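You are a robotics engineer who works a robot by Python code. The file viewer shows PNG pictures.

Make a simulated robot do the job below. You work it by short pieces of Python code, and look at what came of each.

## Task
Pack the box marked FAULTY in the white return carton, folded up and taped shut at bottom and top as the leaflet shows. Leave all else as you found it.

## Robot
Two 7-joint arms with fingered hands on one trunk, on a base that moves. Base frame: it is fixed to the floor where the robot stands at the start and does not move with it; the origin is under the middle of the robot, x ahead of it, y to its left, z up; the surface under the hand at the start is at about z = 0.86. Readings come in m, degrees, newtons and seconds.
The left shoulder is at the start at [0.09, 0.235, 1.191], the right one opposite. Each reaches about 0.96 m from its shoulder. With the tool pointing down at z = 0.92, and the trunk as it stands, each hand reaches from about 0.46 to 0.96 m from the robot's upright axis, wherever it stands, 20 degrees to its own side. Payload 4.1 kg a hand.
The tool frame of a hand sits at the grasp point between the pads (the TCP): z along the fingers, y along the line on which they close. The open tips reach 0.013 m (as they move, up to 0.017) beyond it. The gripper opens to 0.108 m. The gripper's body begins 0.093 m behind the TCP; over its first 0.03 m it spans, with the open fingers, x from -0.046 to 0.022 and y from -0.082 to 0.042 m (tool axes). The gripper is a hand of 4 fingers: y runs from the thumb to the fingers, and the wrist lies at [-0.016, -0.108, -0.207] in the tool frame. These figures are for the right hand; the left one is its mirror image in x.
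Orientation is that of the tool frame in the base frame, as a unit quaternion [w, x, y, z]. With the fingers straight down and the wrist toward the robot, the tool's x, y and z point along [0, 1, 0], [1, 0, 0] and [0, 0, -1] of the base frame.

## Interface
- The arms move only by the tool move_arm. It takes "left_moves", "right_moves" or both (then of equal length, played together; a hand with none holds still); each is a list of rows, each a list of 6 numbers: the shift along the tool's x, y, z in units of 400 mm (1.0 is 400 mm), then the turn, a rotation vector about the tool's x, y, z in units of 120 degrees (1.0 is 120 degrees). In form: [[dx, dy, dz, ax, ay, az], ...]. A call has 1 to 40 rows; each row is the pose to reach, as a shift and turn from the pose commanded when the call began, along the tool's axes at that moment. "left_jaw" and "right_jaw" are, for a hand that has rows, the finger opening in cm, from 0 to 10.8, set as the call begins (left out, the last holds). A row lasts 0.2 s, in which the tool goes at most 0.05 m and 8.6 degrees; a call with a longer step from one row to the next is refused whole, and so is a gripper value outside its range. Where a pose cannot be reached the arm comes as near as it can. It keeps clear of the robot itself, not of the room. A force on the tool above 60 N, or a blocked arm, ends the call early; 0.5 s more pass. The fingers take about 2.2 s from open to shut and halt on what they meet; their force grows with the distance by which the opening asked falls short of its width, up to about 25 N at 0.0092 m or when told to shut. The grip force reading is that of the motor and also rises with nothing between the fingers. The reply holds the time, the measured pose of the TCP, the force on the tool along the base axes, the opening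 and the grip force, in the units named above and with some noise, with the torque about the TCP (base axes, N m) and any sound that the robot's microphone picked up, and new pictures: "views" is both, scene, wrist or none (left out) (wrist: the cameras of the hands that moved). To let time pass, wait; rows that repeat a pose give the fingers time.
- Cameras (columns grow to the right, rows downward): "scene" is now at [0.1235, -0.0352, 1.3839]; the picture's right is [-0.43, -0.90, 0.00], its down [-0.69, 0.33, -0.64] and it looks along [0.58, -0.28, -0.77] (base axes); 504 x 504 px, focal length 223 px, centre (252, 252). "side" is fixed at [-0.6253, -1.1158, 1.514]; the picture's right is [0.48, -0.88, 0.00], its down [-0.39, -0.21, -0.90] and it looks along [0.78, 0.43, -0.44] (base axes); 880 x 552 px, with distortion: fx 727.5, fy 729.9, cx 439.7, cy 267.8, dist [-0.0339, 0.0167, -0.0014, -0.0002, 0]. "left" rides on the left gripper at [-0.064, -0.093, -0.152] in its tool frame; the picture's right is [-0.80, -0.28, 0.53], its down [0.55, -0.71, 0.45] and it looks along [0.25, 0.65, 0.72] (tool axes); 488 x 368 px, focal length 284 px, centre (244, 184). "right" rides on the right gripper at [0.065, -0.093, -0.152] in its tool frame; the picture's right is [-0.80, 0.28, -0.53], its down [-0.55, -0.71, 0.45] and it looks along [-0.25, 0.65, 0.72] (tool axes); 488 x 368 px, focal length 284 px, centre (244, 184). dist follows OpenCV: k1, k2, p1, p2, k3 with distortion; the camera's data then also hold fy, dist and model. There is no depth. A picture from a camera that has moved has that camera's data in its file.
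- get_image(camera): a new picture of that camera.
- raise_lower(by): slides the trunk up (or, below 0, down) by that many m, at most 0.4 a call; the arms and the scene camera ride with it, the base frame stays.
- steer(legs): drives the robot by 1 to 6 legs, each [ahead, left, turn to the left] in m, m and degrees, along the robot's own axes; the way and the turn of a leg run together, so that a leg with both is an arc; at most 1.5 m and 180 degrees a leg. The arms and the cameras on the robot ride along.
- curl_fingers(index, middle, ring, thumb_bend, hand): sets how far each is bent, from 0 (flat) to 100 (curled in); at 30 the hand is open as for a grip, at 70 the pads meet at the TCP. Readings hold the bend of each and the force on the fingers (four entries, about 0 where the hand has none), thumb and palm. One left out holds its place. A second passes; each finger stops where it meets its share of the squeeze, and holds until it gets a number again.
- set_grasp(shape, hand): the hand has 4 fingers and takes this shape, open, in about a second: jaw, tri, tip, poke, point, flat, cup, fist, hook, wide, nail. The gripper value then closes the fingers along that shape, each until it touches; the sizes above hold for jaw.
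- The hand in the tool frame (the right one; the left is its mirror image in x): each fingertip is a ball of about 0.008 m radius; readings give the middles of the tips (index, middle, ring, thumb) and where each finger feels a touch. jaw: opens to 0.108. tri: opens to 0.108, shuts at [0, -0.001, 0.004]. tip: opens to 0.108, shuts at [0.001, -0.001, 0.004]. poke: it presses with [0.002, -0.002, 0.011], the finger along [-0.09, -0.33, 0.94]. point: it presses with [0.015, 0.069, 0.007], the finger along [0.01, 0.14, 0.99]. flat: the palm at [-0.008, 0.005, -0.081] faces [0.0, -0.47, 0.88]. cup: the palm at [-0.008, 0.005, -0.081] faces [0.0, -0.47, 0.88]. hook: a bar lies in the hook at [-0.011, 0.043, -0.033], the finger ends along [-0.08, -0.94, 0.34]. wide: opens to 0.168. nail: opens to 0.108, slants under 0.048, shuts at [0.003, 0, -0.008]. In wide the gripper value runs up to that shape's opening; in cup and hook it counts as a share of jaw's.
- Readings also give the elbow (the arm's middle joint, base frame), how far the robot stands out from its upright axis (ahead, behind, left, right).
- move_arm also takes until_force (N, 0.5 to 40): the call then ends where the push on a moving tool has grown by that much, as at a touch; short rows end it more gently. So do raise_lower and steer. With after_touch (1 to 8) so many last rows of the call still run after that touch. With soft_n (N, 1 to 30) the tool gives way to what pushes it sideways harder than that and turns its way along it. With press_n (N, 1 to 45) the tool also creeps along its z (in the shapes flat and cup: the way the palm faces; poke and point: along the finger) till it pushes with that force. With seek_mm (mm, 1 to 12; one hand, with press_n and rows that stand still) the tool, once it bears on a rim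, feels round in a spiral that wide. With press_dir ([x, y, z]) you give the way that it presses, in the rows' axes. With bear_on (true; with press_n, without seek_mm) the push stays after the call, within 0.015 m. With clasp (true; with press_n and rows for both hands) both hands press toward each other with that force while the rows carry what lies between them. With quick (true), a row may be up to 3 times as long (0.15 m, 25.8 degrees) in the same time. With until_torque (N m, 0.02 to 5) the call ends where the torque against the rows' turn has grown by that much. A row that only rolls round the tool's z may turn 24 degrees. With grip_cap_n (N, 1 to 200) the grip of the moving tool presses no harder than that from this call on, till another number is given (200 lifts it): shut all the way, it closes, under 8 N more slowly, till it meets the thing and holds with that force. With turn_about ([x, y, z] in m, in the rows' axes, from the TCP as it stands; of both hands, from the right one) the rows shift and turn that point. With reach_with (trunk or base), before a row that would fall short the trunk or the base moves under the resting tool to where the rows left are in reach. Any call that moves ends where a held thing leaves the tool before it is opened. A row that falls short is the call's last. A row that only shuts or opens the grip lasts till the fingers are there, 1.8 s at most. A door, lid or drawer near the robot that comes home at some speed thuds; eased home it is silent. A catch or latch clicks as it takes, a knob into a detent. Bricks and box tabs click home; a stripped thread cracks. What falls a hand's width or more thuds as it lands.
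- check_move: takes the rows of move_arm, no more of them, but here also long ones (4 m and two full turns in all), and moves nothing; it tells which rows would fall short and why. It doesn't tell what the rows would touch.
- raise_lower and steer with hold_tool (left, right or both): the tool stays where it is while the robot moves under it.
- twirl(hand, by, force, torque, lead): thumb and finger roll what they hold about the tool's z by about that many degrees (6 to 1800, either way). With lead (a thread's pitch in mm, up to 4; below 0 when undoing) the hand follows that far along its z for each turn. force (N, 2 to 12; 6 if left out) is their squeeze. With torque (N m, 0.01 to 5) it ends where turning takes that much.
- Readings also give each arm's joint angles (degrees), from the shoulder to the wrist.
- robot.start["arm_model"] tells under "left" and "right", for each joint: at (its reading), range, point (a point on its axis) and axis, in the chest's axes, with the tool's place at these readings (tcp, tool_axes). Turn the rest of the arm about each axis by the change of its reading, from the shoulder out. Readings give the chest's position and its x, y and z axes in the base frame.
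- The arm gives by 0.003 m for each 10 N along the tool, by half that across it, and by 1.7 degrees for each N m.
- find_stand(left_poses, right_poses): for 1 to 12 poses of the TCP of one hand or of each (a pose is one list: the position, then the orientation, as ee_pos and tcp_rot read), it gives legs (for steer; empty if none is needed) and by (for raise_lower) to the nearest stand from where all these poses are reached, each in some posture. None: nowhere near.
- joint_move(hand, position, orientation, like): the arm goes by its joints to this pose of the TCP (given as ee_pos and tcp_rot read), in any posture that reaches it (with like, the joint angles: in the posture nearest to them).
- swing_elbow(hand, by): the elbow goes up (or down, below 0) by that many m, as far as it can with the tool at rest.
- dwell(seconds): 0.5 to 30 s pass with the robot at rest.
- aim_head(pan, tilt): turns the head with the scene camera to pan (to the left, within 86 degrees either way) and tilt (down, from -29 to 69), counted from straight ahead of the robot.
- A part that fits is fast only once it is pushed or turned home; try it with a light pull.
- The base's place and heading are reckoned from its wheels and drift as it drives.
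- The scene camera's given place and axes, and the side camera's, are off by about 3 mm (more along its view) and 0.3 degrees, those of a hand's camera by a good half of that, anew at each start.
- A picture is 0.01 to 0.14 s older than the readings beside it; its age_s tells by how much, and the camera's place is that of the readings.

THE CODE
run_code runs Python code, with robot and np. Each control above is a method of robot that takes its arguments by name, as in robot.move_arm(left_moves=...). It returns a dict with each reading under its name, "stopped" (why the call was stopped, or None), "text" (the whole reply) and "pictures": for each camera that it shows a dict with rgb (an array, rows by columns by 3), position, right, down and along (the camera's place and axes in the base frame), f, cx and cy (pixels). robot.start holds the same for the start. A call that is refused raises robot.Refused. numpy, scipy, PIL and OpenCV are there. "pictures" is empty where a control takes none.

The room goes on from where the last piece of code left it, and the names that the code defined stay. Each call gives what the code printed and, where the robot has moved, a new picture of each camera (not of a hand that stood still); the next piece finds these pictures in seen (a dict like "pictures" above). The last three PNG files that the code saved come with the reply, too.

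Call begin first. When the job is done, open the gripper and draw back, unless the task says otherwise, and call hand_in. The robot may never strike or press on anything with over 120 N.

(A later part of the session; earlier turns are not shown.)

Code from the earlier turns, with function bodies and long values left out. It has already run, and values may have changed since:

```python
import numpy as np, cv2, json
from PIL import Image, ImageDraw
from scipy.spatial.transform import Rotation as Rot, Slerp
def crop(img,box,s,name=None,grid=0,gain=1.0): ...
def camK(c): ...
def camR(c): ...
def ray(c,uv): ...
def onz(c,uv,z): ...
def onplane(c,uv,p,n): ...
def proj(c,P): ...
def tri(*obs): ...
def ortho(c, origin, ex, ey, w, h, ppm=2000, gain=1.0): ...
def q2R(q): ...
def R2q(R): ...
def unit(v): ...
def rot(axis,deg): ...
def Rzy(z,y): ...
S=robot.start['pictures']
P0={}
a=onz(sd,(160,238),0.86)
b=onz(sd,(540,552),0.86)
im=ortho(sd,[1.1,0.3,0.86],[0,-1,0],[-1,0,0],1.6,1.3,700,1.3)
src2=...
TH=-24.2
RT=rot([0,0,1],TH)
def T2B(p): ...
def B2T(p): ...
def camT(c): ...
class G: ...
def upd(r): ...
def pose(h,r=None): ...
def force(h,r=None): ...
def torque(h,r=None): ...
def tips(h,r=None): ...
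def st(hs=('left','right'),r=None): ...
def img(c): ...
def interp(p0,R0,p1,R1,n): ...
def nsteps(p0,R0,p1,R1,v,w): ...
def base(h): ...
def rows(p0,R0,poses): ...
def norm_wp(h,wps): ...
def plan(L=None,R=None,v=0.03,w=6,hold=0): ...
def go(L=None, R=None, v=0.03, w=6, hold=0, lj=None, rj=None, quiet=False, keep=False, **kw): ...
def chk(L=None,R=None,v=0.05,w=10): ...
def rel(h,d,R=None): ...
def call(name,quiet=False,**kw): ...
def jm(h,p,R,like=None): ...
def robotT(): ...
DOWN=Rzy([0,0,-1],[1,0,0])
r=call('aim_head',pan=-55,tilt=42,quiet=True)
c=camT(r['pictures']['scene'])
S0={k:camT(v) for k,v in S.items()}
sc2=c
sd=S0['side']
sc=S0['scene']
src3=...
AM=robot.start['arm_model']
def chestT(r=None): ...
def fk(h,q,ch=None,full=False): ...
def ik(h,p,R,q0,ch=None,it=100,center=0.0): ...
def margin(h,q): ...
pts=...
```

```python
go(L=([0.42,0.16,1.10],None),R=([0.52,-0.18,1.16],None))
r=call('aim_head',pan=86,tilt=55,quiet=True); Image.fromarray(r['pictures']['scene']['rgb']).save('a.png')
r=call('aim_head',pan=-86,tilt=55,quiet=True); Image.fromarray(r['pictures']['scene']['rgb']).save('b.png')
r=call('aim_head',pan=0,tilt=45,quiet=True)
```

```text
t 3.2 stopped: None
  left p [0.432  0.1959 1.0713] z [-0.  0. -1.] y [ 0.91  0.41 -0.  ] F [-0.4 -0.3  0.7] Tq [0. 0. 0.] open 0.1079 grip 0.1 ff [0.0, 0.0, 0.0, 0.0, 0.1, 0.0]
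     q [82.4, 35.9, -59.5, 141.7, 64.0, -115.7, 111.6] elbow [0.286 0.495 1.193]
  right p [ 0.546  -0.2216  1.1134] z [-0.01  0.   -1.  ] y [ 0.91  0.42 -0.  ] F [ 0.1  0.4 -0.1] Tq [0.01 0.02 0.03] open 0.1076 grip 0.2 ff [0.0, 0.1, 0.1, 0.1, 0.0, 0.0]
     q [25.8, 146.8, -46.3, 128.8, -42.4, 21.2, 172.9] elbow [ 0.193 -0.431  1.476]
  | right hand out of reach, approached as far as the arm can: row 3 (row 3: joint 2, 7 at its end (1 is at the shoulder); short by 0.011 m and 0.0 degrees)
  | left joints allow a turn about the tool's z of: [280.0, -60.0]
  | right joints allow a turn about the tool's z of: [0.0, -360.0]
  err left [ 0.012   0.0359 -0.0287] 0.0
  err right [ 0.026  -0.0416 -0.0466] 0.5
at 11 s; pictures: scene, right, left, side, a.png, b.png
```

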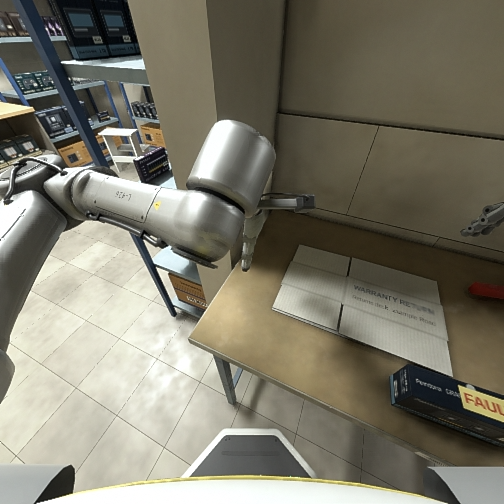

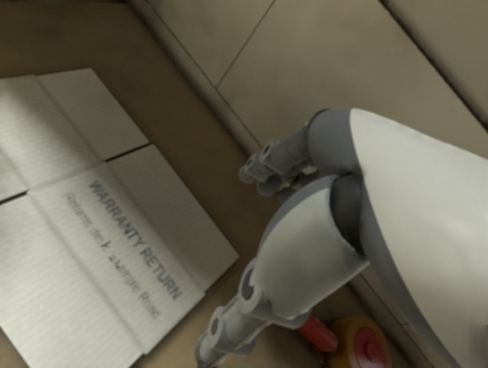

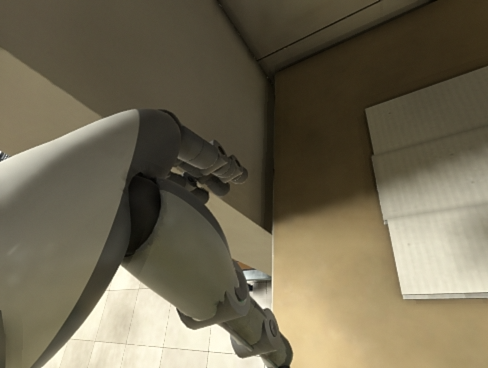

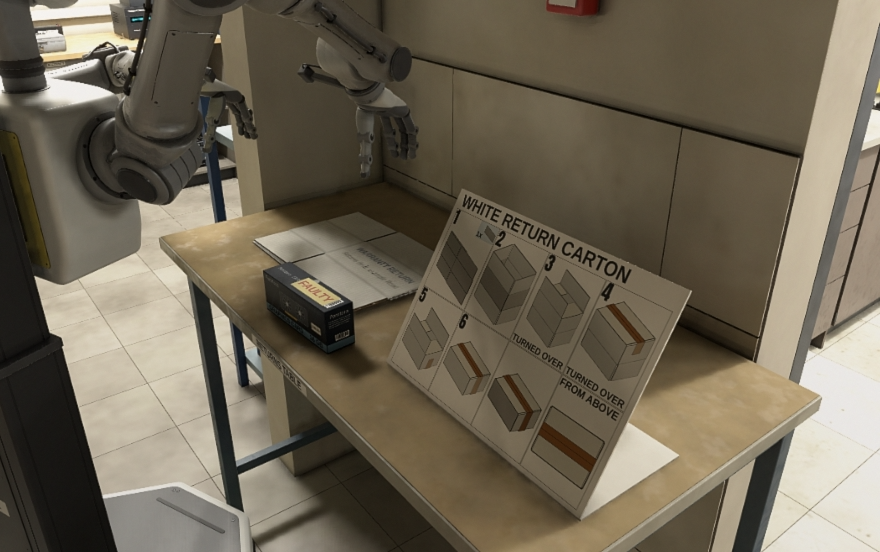

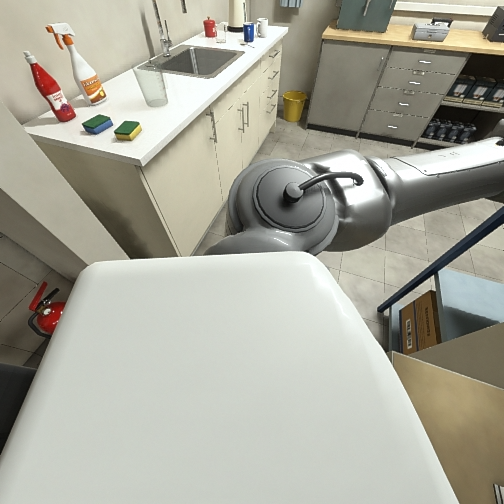

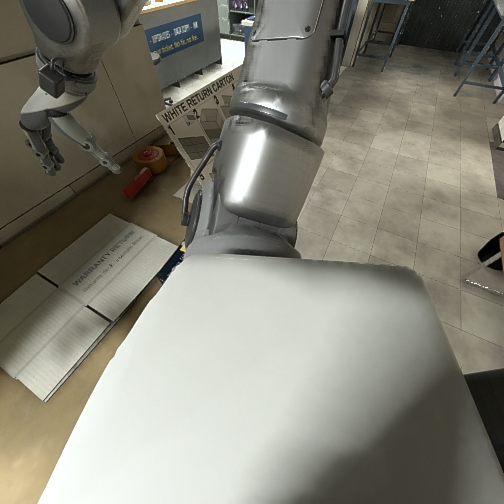

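```python
r=call('aim_head',pan=86,tilt=50,quiet=True); c=camT(r['pictures']['scene']); Image.fromarray(c['rgb']).save('a.png')
print(c['position'],c['along'])
im=ortho(c,[0.6,1.6,0.0],[0,-1,0],[-1,0,0],2.0,2.0,400,1.3); Image.fromarray(im).save('b.png')
cb=c
r=call('aim_head',pan=-86,tilt=50,quiet=True); c=camT(r['pictures']['scene']);
im=ortho(c,[0.6,0.2,0.0],[0,-1,0],[-1,0,0],2.0,2.0,400,1.3); Image.fromarray(im).save('c.png')
r=call('aim_head',pan=0,tilt=45,quiet=True)
```

```text
[0.0232 0.0926 1.3821] [-0.2239  0.6034 -0.7653]
at 18 s; pictures: scene, side, a.png, b.png, c.png
```

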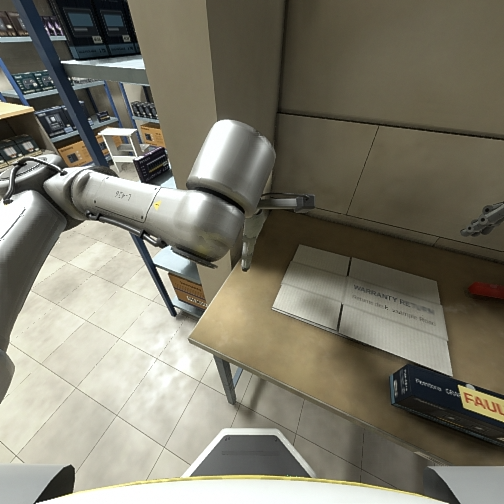

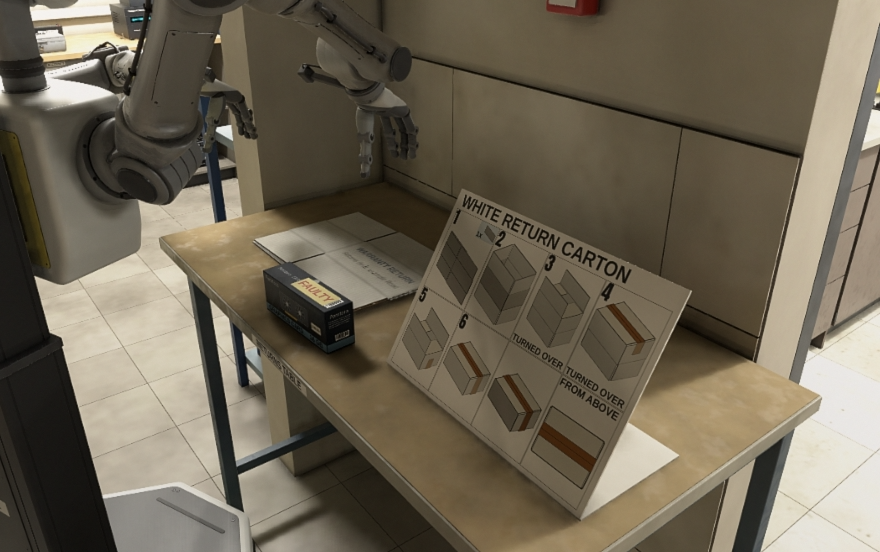

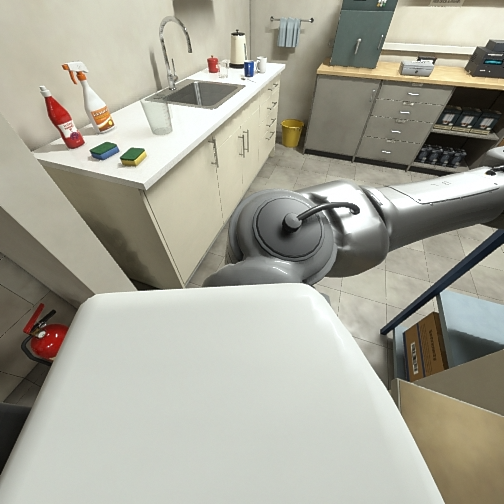

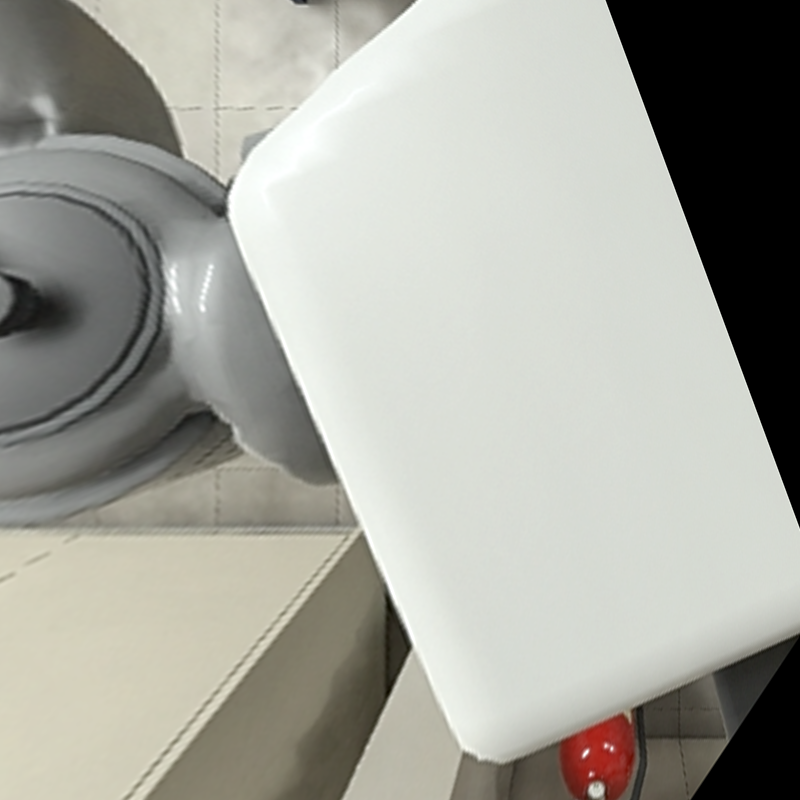

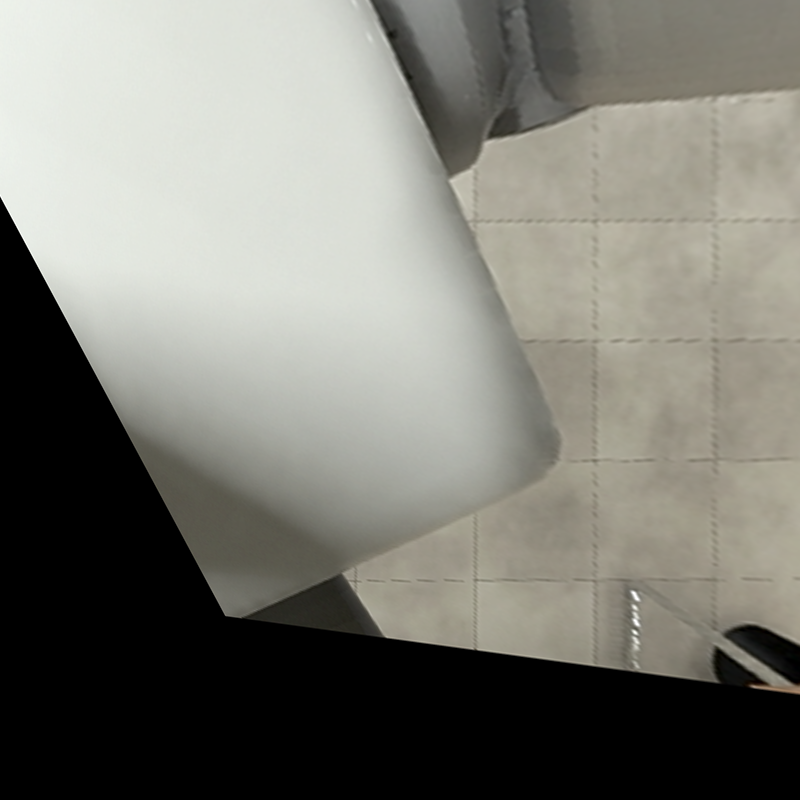

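```python
call('raise_lower',by=0.15,quiet=True)
r=call('steer',legs=[[-0.14,0,0],[0,0,-24.0]])
print(robotT(), G.last['trunk travel left (down, up)'])
r=call('aim_head',pan=0,tilt=50,quiet=True)
```

```text
t 23.0 stopped: None
  left p [ 0.3492 -0.0535  1.2208] z [-0.  0. -1.] y [ 1.  0. -0.] F [ 0.4 -0.2  0.1] Tq [-0.01 -0.02 -0.01] open 0.1079 grip 0.1 ff [0.0, 0.1, 0.0, 0.1, 0.0, 0.0]
     q [82.5, 36.0, -59.7, 141.7, 64.0, -115.5, 111.7] elbow [0.335 0.281 1.342]
  right p [ 0.2832 -0.4799  1.2639] z [-0.  0. -1.] y [ 1.    0.01 -0.  ] F [ 0.7 -0.7  0.7] Tq [0.   0.   0.03] open 0.1076 grip 0.2 ff [0.1, 0.1, 0.0, 0.0, 0.0, 0.0]
     q [25.8, 147.0, -46.4, 129.0, -42.2, 21.0, 172.7] elbow [-0.124 -0.528  1.622]
(np.float64(-0.1267385591237014), np.float64(-0.055862220070885565), -0.10000000000000142) [-0.833, 0.107]
at 24 s; pictures: scene, right, left, side
```

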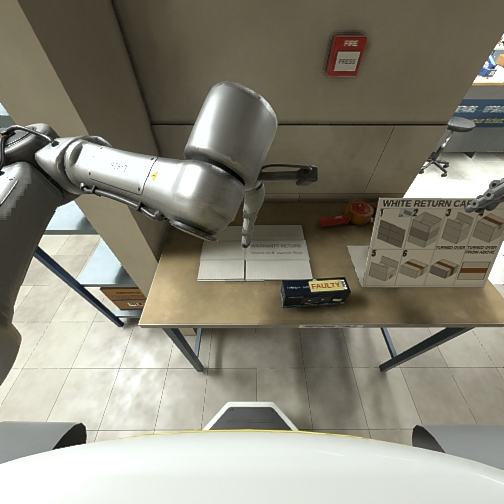

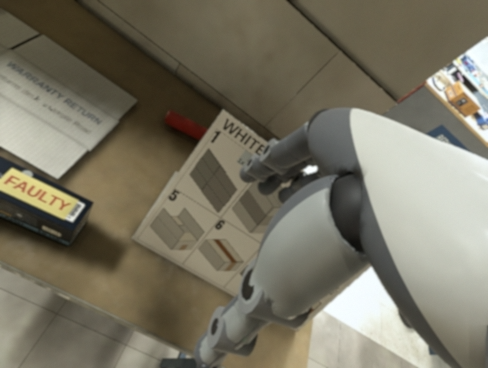

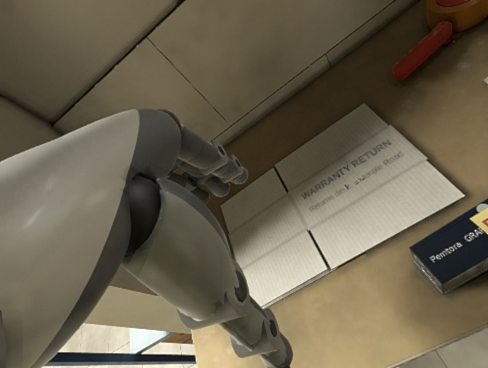

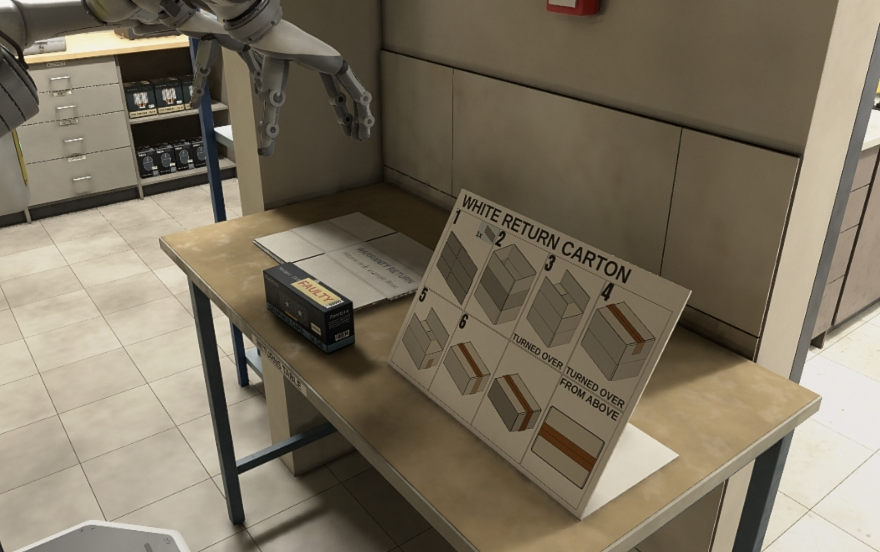

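```python
def fams(h,p,R,n=40,show=True,ch=None):
    lim=np.array(AM[h]['range']); rs=np.random.RandomState(0); out=[]
    for i in range(n):
        q,e=ik(h,np.array(p),R,rs.uniform(lim[:,0],lim[:,1])*0.8,it=80,center=8,ch=ch)
        if e<1e-3 and all(np.abs(q-o).max()>25 for o in out): out.append(q)
    out.sort(key=lambda q:-margin(h,q))
    if show:
        for q in out: print(h,q.round(0),'m',round(margin(h,q)),'elbow',fk(h,q,ch,True)[2][3].round(2))
    return out
fl=fams('left',[0.48,0.12,1.12],rot([0,0,1],-30)@DOWN,20)
fr=fams('right',[0.48,-0.24,1.12],rot([0,0,1],30)@DOWN,20)
```

```text
left [  89.   70.  -90.  106.  -99.   42. -149.] m 23 elbow [0.22 0.45 1.43]
left [ 112.   65. -124.  105.  -90.   23. -146.] m 23 elbow [0.23 0.4  1.52]
left [ 40.  42. -26. 125.  50. -92.  30.] m 19 elbow [0.2  0.4  1.13]
left [  67.   67.  -59.  106. -106.   58. -154.] m 18 elbow [0.22 0.47 1.33]
left [  37.   20.    7.  109. -143.  109.  171.] m 1 elbow [0.21 0.29 1.07]
right [  88.   71.  -90.  106.  -99.   42. -150.] m 22 elbow [ 0.22 -0.57  1.42]
right [ 39.  43. -26. 125.  50. -92.  30.] m 19 elbow [ 0.2  -0.52  1.14]
right [  66.   68.  -59.  106. -106.   58. -155.] m 17 elbow [ 0.21 -0.59  1.33]
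right [  37.   21.    7.  109. -142.  109.  171.] m 1 elbow [ 0.21 -0.41  1.07]
at 24 s; pictures: none, as the robot has not moved
```

```python
RL0=rot([0,0,1],-35)@rot([0,1,0],-15)@DOWN; RR0=rot([0,0,1],35)@rot([0,1,0],-15)@DOWN
go(L=([0.42,0.12,1.18],RL0))
q,e=ik('right',np.array([0.40,-0.30,1.25]),RR0,[55,55,-45,115,65,-70,30],center=8); print(q,e)
jm('right',[0.40,-0.30,1.25],RR0,like=q)
```

```text
t 27.4 stopped: None
  left p [0.4202 0.1246 1.1792] z [ 0.21 -0.15 -0.97] y [ 0.79 -0.55  0.26] F [-0.1 -0.1  0.1] Tq [ 0.01 -0.04 -0.01] open 0.1079 grip 0.1 ff [0.0, 0.0, 0.0, 0.0, 0.1, 0.1]
     q [115.7, 82.1, -136.2, 136.6, 5.5, -23.7, 102.0] elbow [0.137 0.477 1.51 ]
  | left joints allow a turn about the tool's z of: [360.0, -30.0]
  err left [ 0.0002  0.0046 -0.0008] 0.4
[ 35.1966  85.5934 -19.7231 142.435   71.1842 -54.8134  37.9801] 3.2044402305260203e-07
t 30.8 stopped: None
  right p [ 0.4003 -0.2996  1.251 ] z [ 0.21  0.15 -0.97] y [0.79 0.55 0.26] F [-0.7 -0.2  0.2] Tq [ 0.    0.02 -0.01] open 0.1077 grip 0.1 ff [0.1, 0.0, 0.0, 0.0, 0.0, 0.1]
     q [35.2, 86.2, -19.9, 143.5, 70.3, -54.4, 39.2] elbow [ 0.063 -0.663  1.336]
at 31 s; pictures: scene, right, left, side
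```

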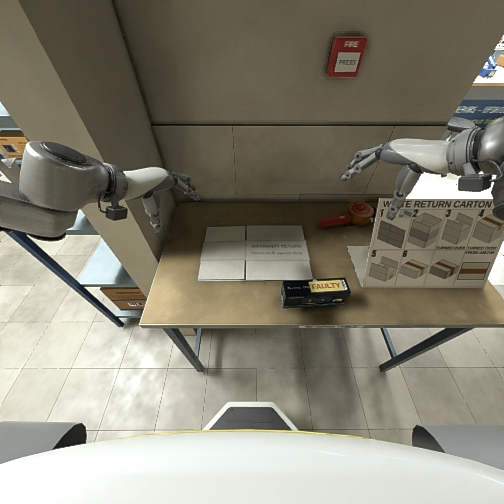

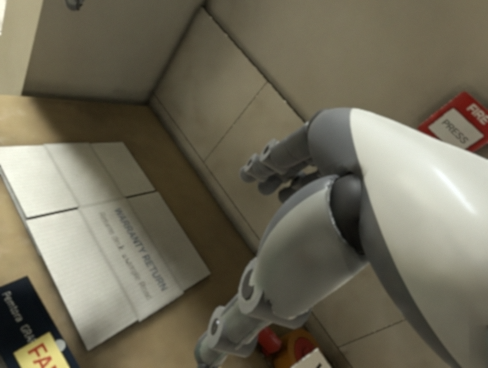

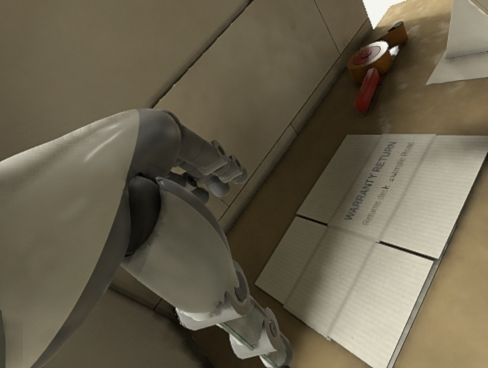

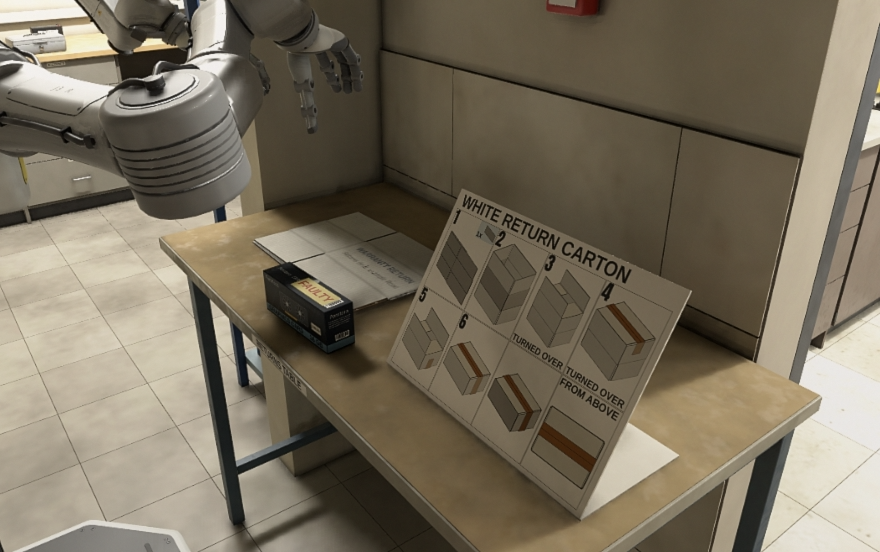

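```python
src4=r'''
def boxd(P,lo,hi):
    lo=np.array(lo);hi=np.array(hi); d=np.maximum(lo-P,P-hi)
    return np.linalg.norm(np.maximum(d,0),axis=-1)+np.minimum(d.max(-1),0)
ZT=0.858
_ld=unit([0.148,0,0.262]); _LR=np.c_[_ld,[0,1,0],np.cross(_ld,[0,1,0])]
OBS={'table':lambda P:boxd(P,[0.272,-0.92,0.82],[0.88,0.275,ZT]),
 'back':lambda P:boxd(P,[0.872,-0.9,0],[1.2,0.5,3]),
 'alarm':lambda P:boxd(P,[0.83,-0.40,1.32],[0.9,-0.26,1.47]),
 'lwall':lambda P:boxd(P,[0.52,0.28,0],[1.2,0.45,3]),
 'shelf':lambda P:boxd(P,[0.55,0.45,0],[1.2,1.0,3]),
 'leaflet':lambda P:boxd((P-np.array([0.407,0,ZT]))@_LR,[0,-0.865,-0.004],[0.305,-0.44,0.004])}
def spheres(h,q,ch=None):
    p,R,pts,axs=fk(h,q,ch,True); m=np.array([1 if h=='right' else -1,1,1])
    out=[]
    for t in np.linspace(0.3,1,5): out.append((pts[1]*(1-t)+pts[3]*t,0.07,'upper'))
    out.append((pts[3],0.10,'elbow'))
    for t in np.linspace(0,1,6): out.append((pts[4]*(1-t)+pts[5]*t,0.05,'fore'))
    out.append((pts[5],0.07,'wrist'))
    for c,r,n in (([-0.016,-0.075,-0.163],0.038,'hand'),([-0.014,-0.04,-0.125],0.036,'hand'),([-0.012,0.0,-0.10],0.035,'hand'),([0.065,-0.093,-0.16],0.028,'cam')):
        out.append((p+R@(np.array(c)*m),r,n))
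    return out
def clear(h,q,ch=None):
    sp=spheres(h,q,ch); P=np.array([s[0] for s in sp]); r=np.array([s[1] for s in sp]); best=(9,)
    for k,f in OBS.items():
        d=f(P)-r; i=d.argmin()
        if d[i]<best[0]: best=(round(float(d[i]),3),k,sp[i][2])
    return best
def segs(h,q,ch=None):
    sp=spheres(h,q,ch); return np.array([s[0] for s in sp]),np.array([s[1] for s in sp])
def armgap(ql,qr,ch=None):
    a,ra=segs('left',ql,ch); b,rb=segs('right',qr,ch)
    return round(float((np.linalg.norm(a[:,None]-b[None],axis=2)-ra[:,None]-rb[None]).min()),3)
def sim(h,wps,q0=None,start=None,ch=None,show=True):
    q=np.array(G.last[h+'_joint angles'] if q0 is None else q0,float)
    cur=start or base(h); res=[]
    if isinstance(wps,tuple): wps=[wps]
    for w in wps:
        tg=(cur[0] if w[0] is None else np.array(w[0],float), cur[1] if w[1] is None else w[1])
        wc=(9,);we=0;wm=999
        for p,R in interp(*cur,*tg,nsteps(*cur,*tg,0.04,8)):
            q,e=ik(h,p,R,q,ch,it=12,center=3); c=clear(h,q,ch)
            if c[0]<wc[0]: wc=c
            we=max(we,e); wm=min(wm,margin(h,q))
        cur=tg; res.append(q)
        if show: print(h,'q',q.round(0),'margin',round(wm),'err',round(we,3),'clear',wc,'elb',fk(h,q,ch,True)[2][3].round(2))
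    return res
def now():
    print('clear',[ (h,clear(h,G.last[h+'_joint angles'])) for h in('left','right')],'gap',armgap(G.last['left_joint angles'],G.last['right_joint angles']))
def yaw(a): return rot([0,0,1],a)
'''
open('h4.py','w').write(src4); exec(src4)
now()
Rv=yaw(-50)@DOWN
wp=[([0.55,-0.32,1.2],DOWN),([0.66,-0.42,1.12],Rv),([0.67,-0.44,1.06],Rv)]
sim('right',wp); chk(R=wp)
```

```text
clear [('left', (0.141, 'lwall', 'hand')), ('right', (0.27, 'leaflet', 'hand'))] gap 0.407
right q [ 60.  63. -46. 116.  56. -84.  60.] margin 5 err 0.0 clear (0.17, 'leaflet', 'hand') elb [ 0.22 -0.58  1.3 ]
right q [ 67.  51. -61.  82.  45. -92.  91.] margin 23 err 0.0 clear (0.099, 'leaflet', 'hand') elb [ 0.28 -0.51  1.29]
right q [ 64.  50. -64.  76.  43. -84.  91.] margin 27 err 0.0 clear (0.063, 'leaflet', 'hand') elb [ 0.27 -0.5   1.27]
every row is in reach
right fingertips at the last pose, as now bent (base frame): [[0.455, -0.732, 1.054], [0.437, -0.738, 1.055], [0.42, -0.743, 1.059], [0.407, -0.619, 1.057]]
at 31 s; pictures: scene, side
```

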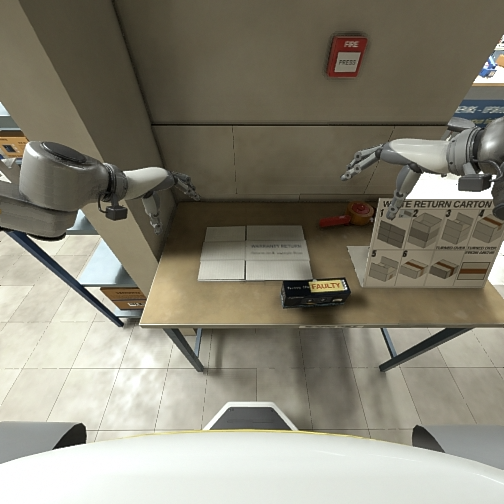

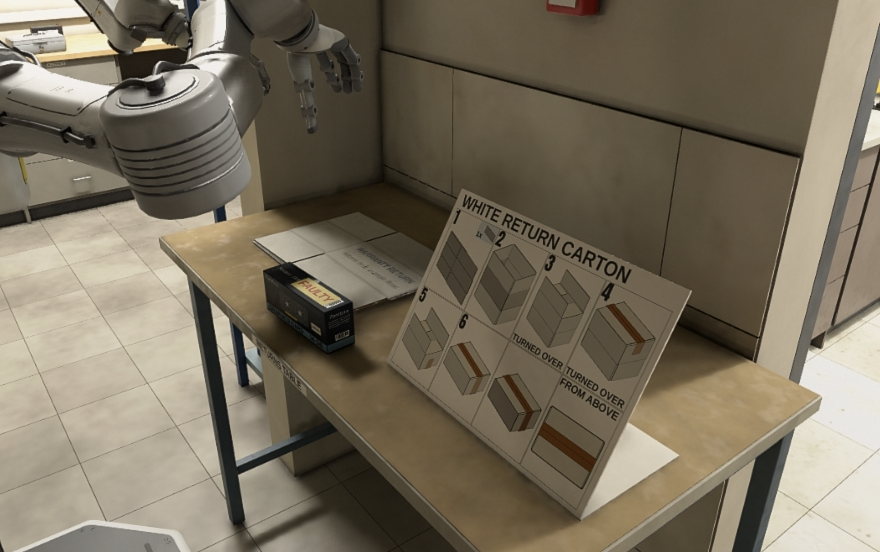

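```python
def camfor(h,p,R):
    if h=='right': o,r_,d_,a_=[0.065,-0.093,-0.152],[-0.80,0.28,-0.53],[-0.55,-0.71,0.45],[-0.25,0.65,0.72]
    else: o,r_,d_,a_=[-0.064,-0.093,-0.152],[-0.80,-0.28,0.53],[0.55,-0.71,0.45],[0.25,0.65,0.72]
    return dict(position=np.array(p)+R@o,right=R@unit(r_),down=R@unit(d_),along=R@unit(a_),f=284.3,cx=244,cy=184,T=True)
Rv=yaw(-80)@DOWN
print(proj(camfor('right',[0.68,-0.46,1.04],Rv),[[0.72,-0.35,0.89],[0.77,-0.53,0.915],[0.75,-0.66,0.89]]))
wp=[([0.55,-0.32,1.2],DOWN),([0.68,-0.40,1.12],yaw(-50)@DOWN),([0.68,-0.46,1.04],Rv)]
sim('right',wp); go(R=wp); now()
V1=img('right'); crop(V1,(0,0,300,368),3.2,'a.png',gain=1.5,grid=20)
```

```text
[[ 34.3537 377.0033]
 [146.9593 176.9727]
 [209.6444 142.525 ]]
right q [ 60.  63. -46. 116.  56. -84.  60.] margin 5 err 0.0 clear (0.17, 'leaflet', 'hand') elb [ 0.22 -0.58  1.3 ]
right q [ 70.  47. -62.  76.  45. -91.  90.] margin 24 err 0.0 clear (0.115, 'leaflet', 'hand') elb [ 0.29 -0.48  1.29]
right q [ 69.  39. -66.  54.  45. -94. 108.] margin 21 err 0.0 clear (0.073, 'leaflet', 'hand') elb [ 0.31 -0.43  1.26]
t 35.5 stopped: None
  right p [ 0.6811 -0.4597  1.0385] z [-0. -0. -1.] y [ 0.17 -0.99  0.  ] F [-0.5 -0.7  0.7] Tq [0.02 0.05 0.  ] open 0.1077 grip 0.1 ff [0.0, 0.0, 0.1, 0.1, 0.0, 0.0]
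     q [64.8, 35.6, -53.8, 53.2, 34.1, -98.1, 104.1] elbow [ 0.309 -0.428  1.232]
  | right joints allow a turn about the tool's z of: [20.0, -130.0]
  err right [ 0.0011  0.0003 -0.0015] 0.3
clear [('left', (0.141, 'lwall', 'hand')), ('right', (0.073, 'leaflet', 'hand'))] gap 0.42
at 36 s; pictures: scene, right, side, a.png
```

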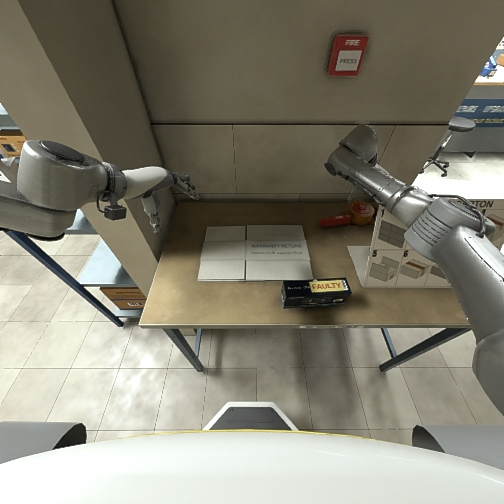

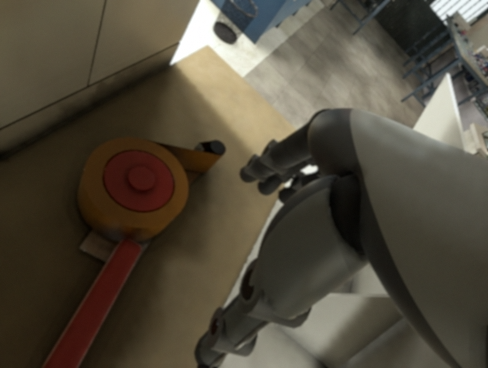

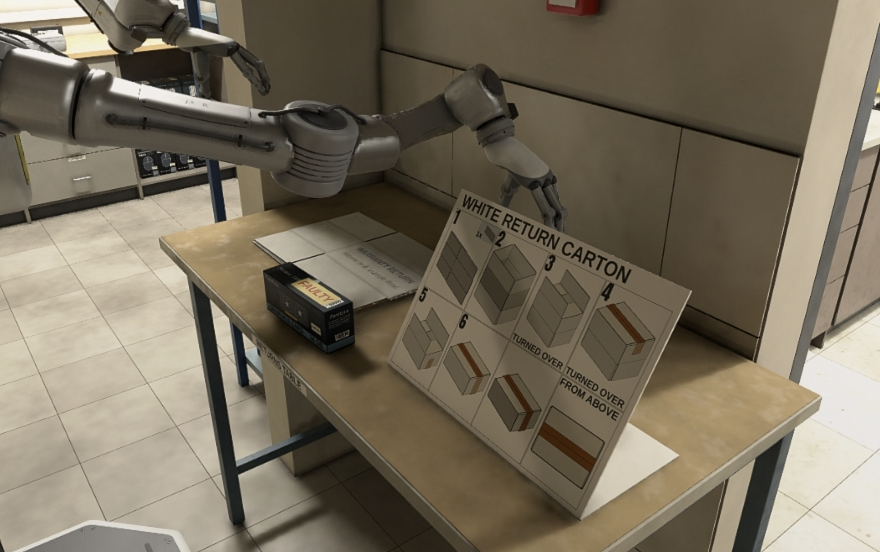

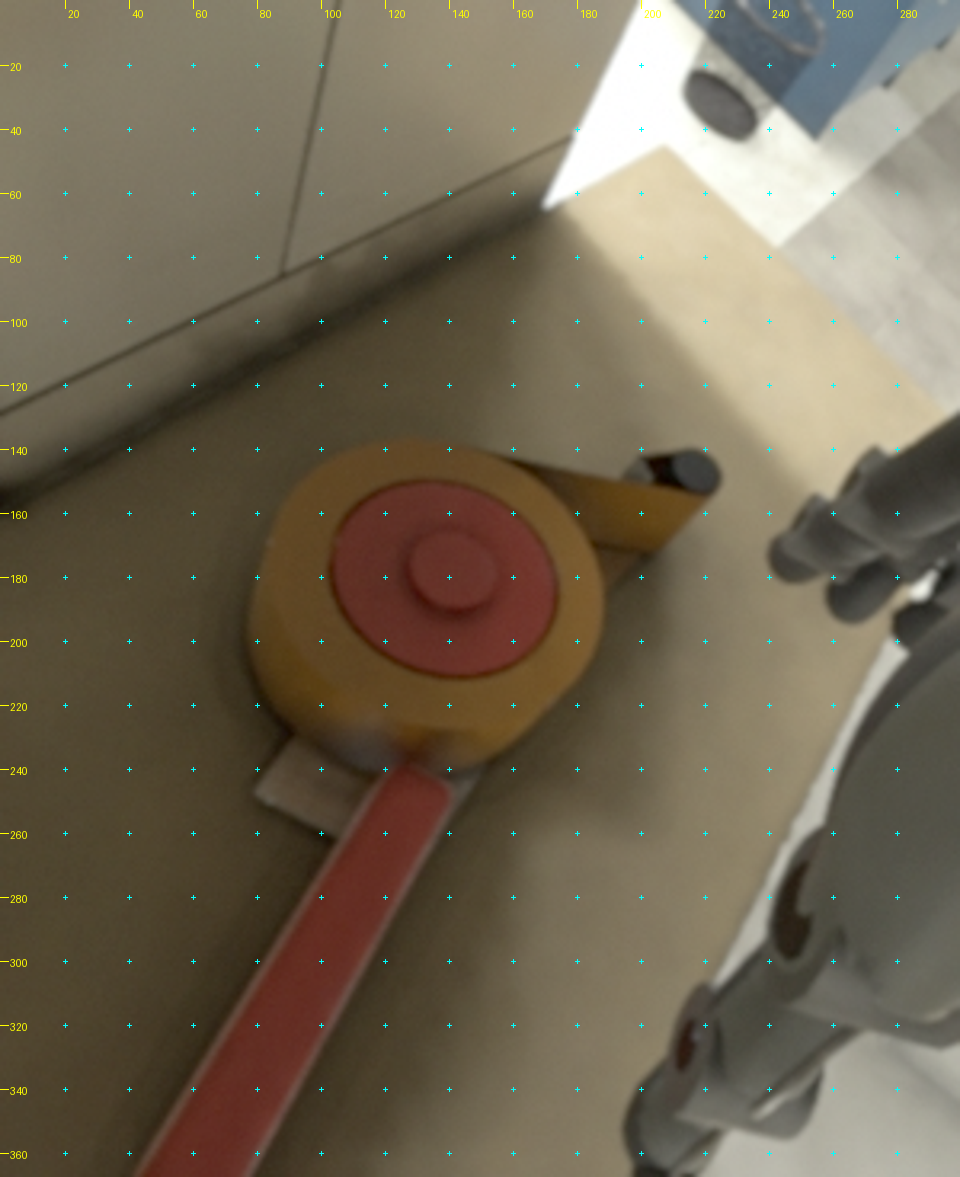

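```python
def look(h,campos,target,px,updir):
    # tool pose with camera at campos, target at pixel px, tool -x(right)/+x(left) roughly... updir = wish for tool y
    c=camfor(h,[0,0,0],np.eye(3)); d=ray(c,px)[1]; D=unit(np.array(target,float)-campos)
    A=Rzy(d,[0,1,0]); B=Rzy(D,updir); R=B@A.T
    return np.array(campos)-R@c['position'],R
go(R=([0.66,-0.42,1.2],yaw(-60)@DOWN),quiet=True)
go(L=([0.36,0.05,1.2],RL0),quiet=True)
call('steer',legs=[[0.10,-0.16,0]],quiet=True); print(robotT()); st(); now()
p,R=look('right',np.array([0.77,-0.60,1.16]),[0.76,-0.61,0.89],(130,170),[0,-1,0]); print(p,R)
wp=[(p+[0,0,0.1],R),(p,R)]
sim('right',wp)
```

```text
(np.float64(-0.023660212677750005), np.float64(-0.21740433375635282), 0.3000000000000007)
t 40.6 stopped: None
  left p [ 0.4705 -0.1025  1.1952] z [ 0.21 -0.15 -0.96] y [ 0.79 -0.55  0.26] F [-0.9 -0.2 -0.3] Tq [ 0.02 -0.    0.  ] open 0.1079 grip 0.2 ff [0.1, 0.0, 0.0, 0.1, 0.0, 0.0]
     q [129.0, 71.1, -147.2, 144.5, -5.2, -33.0, 123.2] elbow [0.264 0.26  1.574]
  right p [ 0.76   -0.5812  1.2   ] z [-0. -0. -1.] y [ 0.5  -0.86 -0.  ] F [-0.3  0.3 -0.3] Tq [-0.04 -0.03  0.  ] open 0.1077 grip 0.1 ff [0.1, 0.1, 0.1, 0.0, 0.1, 0.0]
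     q [70.1, 46.8, -48.7, 78.4, 40.2, -108.1, 90.4] elbow [ 0.396 -0.642  1.296]
clear [('left', (0.153, 'lwall', 'elbow')), ('right', (0.063, 'alarm', 'cam'))] gap 0.359
[ 0.6828 -0.6088  0.9918] [[ 0.9901 -0.0184 -0.1393]
 [ 0.0535 -0.8671  0.4952]
 [-0.1299 -0.4978 -0.8575]]
right q [  63.   54.  -48.   74.   74. -108.  114.] margin 4 err 0.0 clear (0.067, 'back', 'cam') elb [ 0.36 -0.69  1.28]
right q [ 59.  52. -57.  71.  74. -96. 114.] margin 11 err 0.0 clear (0.057, 'leaflet', 'fore') elb [ 0.36 -0.69  1.25]
at 41 s; pictures: scene, right, left, side
```

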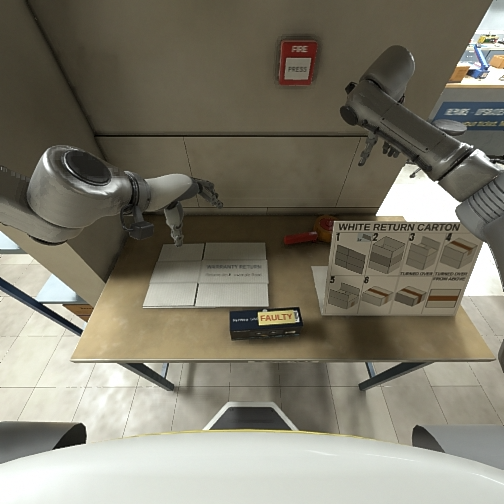

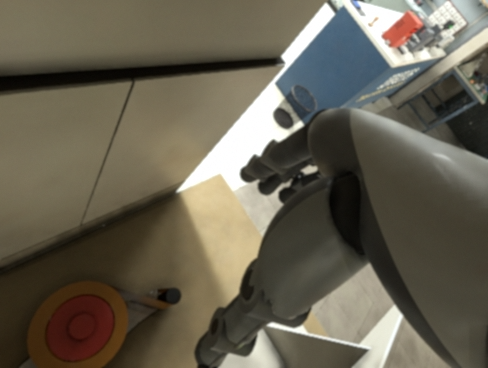

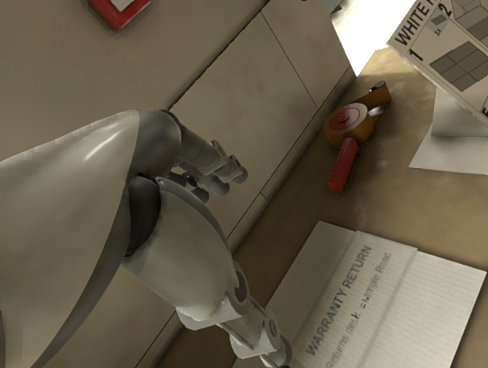

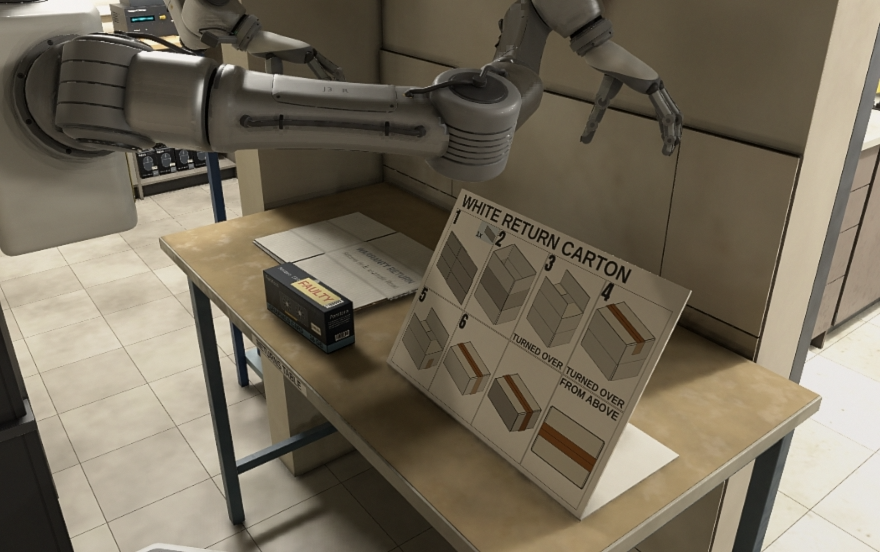

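```python
go(R=(p+[0,0,0.1],R)); now()
V2=img('right')
if clear('right',G.last['right_joint angles'])[0]>0.04:
    go(R=(p+[0,0,0.03],R)); now()
V3=img('right'); crop(V3,(0,60,260,300),4.5,'a.png',gain=1.6,grid=20)
```

```text
t 42.9 stopped: None
  right p [ 0.6819 -0.6074  1.0925] z [-0.14  0.5  -0.86] y [-0.02 -0.87 -0.5 ] F [-0.2 -0.1  0.1] Tq [-0.01 -0.02 -0.03] open 0.1077 grip 0.0 ff [0.0, 0.0, 0.0, 0.0, 0.1, 0.0]
     q [66.0, 56.8, -54.3, 75.5, 79.0, -104.7, 115.9] elbow [ 0.357 -0.7    1.3  ]
  | right joints allow a turn about the tool's z of: [40.0, -160.0]
  err right [-0.0008  0.0014  0.0007] 0.3
clear [('left', (0.156, 'lwall', 'elbow')), ('right', (0.076, 'back', 'cam'))] gap 0.38
t 43.9 stopped: None
  right p [ 0.6825 -0.6107  1.0226] z [-0.14  0.5  -0.86] y [-0.02 -0.87 -0.5 ] F [ 0.1  0.4 -0.6] Tq [-0.05  0.02 -0.01] open 0.1077 grip 0.0 ff [0.0, 0.0, 0.0, 0.1, 0.0, 0.1]
     q [61.4, 54.1, -56.5, 72.7, 75.9, -98.3, 114.6] elbow [ 0.358 -0.693  1.268]
  | right joints allow a turn about the tool's z of: [30.0, -150.0]
  err right [-0.0002 -0.0018  0.0008] 0.2
clear [('left', (0.155, 'lwall', 'elbow')), ('right', (0.076, 'back', 'cam'))] gap 0.38
at 44 s; pictures: scene, right, side, a.png
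```

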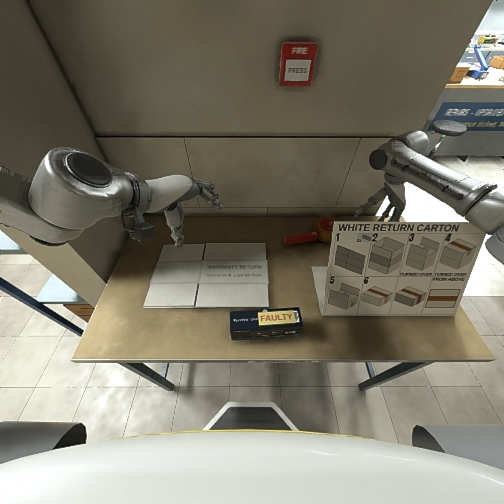

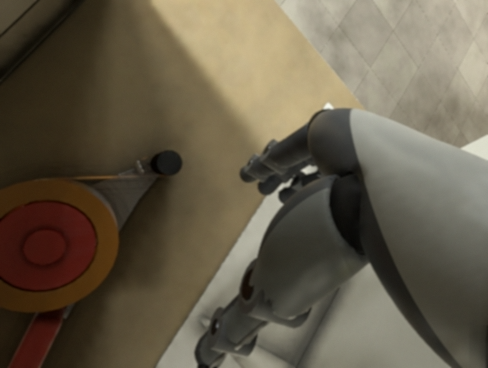

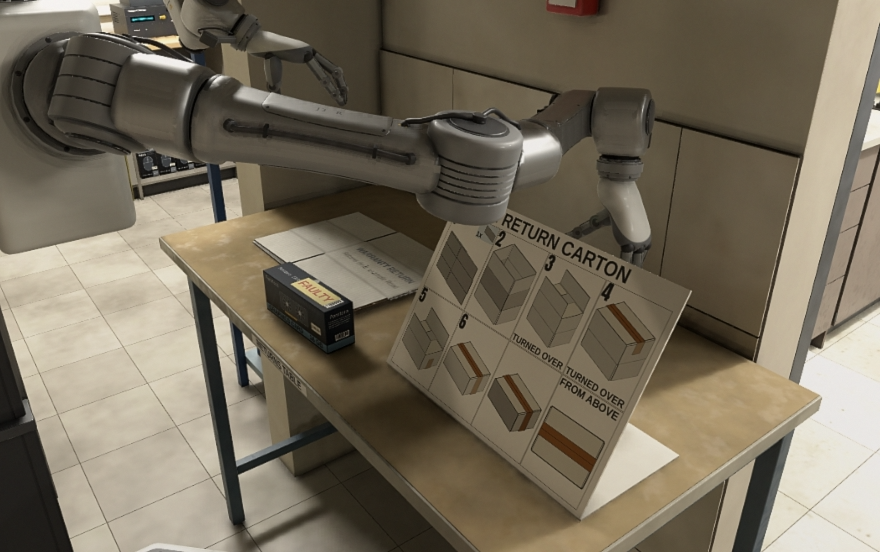

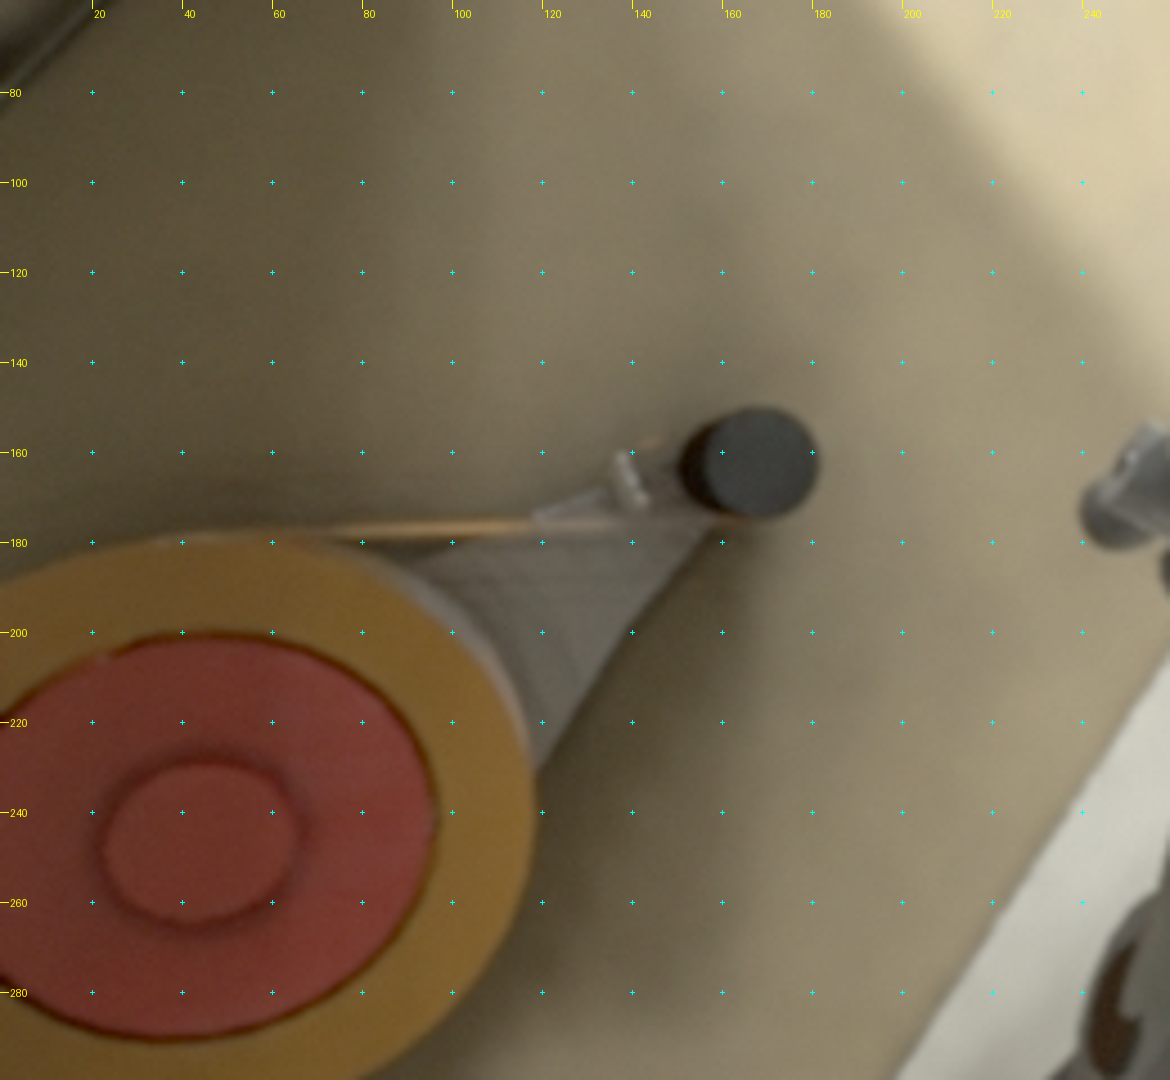

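```python
def avg(c,n=4):
    a=[img(c) for i in range(n)]; o=dict(a[-1]); o['rgb']=np.mean([x['rgb'].astype(float) for x in a],0).astype(np.uint8)
    o['position']=np.mean([x['position'] for x in a],0); return o
def top(c,X0,X1,Y0,Y1,z,ppm=2000,gain=1.4,name=None,step=0.02):
    im=Image.fromarray(ortho(c,[X1,Y1,z],[0,-1,0],[-1,0,0],Y1-Y0,X1-X0,ppm,gain)); d=ImageDraw.Draw(im)
    for x in np.arange(np.ceil(X0/step)*step,X1,step):
        d.text((2,(X1-x)*ppm-5),'%.2f'%x,fill=(255,255,0))
        for y in np.arange(np.ceil(Y0/step)*step,Y1,step):
            u,v=(Y1-y)*ppm,(X1-x)*ppm; d.line([(u-2,v),(u+2,v)],fill=(0,255,255)); d.line([(u,v-2),(u,v+2)],fill=(0,255,255))
    for y in np.arange(np.ceil(Y0/step)*step,Y1,step): d.text(((Y1-y)*ppm-12,2),'%.2f'%y,fill=(255,255,0))
    if name: im.save(name)
    return im
V3=avg('right')
print('roller top',tri((V1,(217,147)),(V3,(168.5,162.5))),'knob',tri((V1,(142,178)),(V3,(43,247))))
top(V3,0.68,0.85,-0.70,-0.40,0.915,4000,1.6,'a.png')
top(V1,0.68,0.85,-0.70,-0.33,0.90,3200,1.6,'b.png')
p2,R2=look('right',np.array([0.785,-0.70,1.16]),[0.76,-0.62,0.89],(130,170),[0,-1,0]); print(p2,R2)
sim('right',[(p2,R2)])
```

```text
roller top (array([ 0.7373, -0.6401,  0.9117]), [0.0006, 0.0006]) knob (array([ 0.7739, -0.5237,  0.9158]), [0.0004, 0.0004])
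[ 0.6892 -0.6539  1.003 ] [[ 0.9834 -0.069  -0.1678]
 [ 0.0804 -0.6635  0.7438]
 [-0.1627 -0.745  -0.6469]]
right q [ 65.  48. -56.  39.  90. -95.  88.] margin 19 err 0.0 clear (0.058, 'back', 'cam') elb [ 0.38 -0.65  1.27]
at 44 s; pictures: a.png, b.png
```

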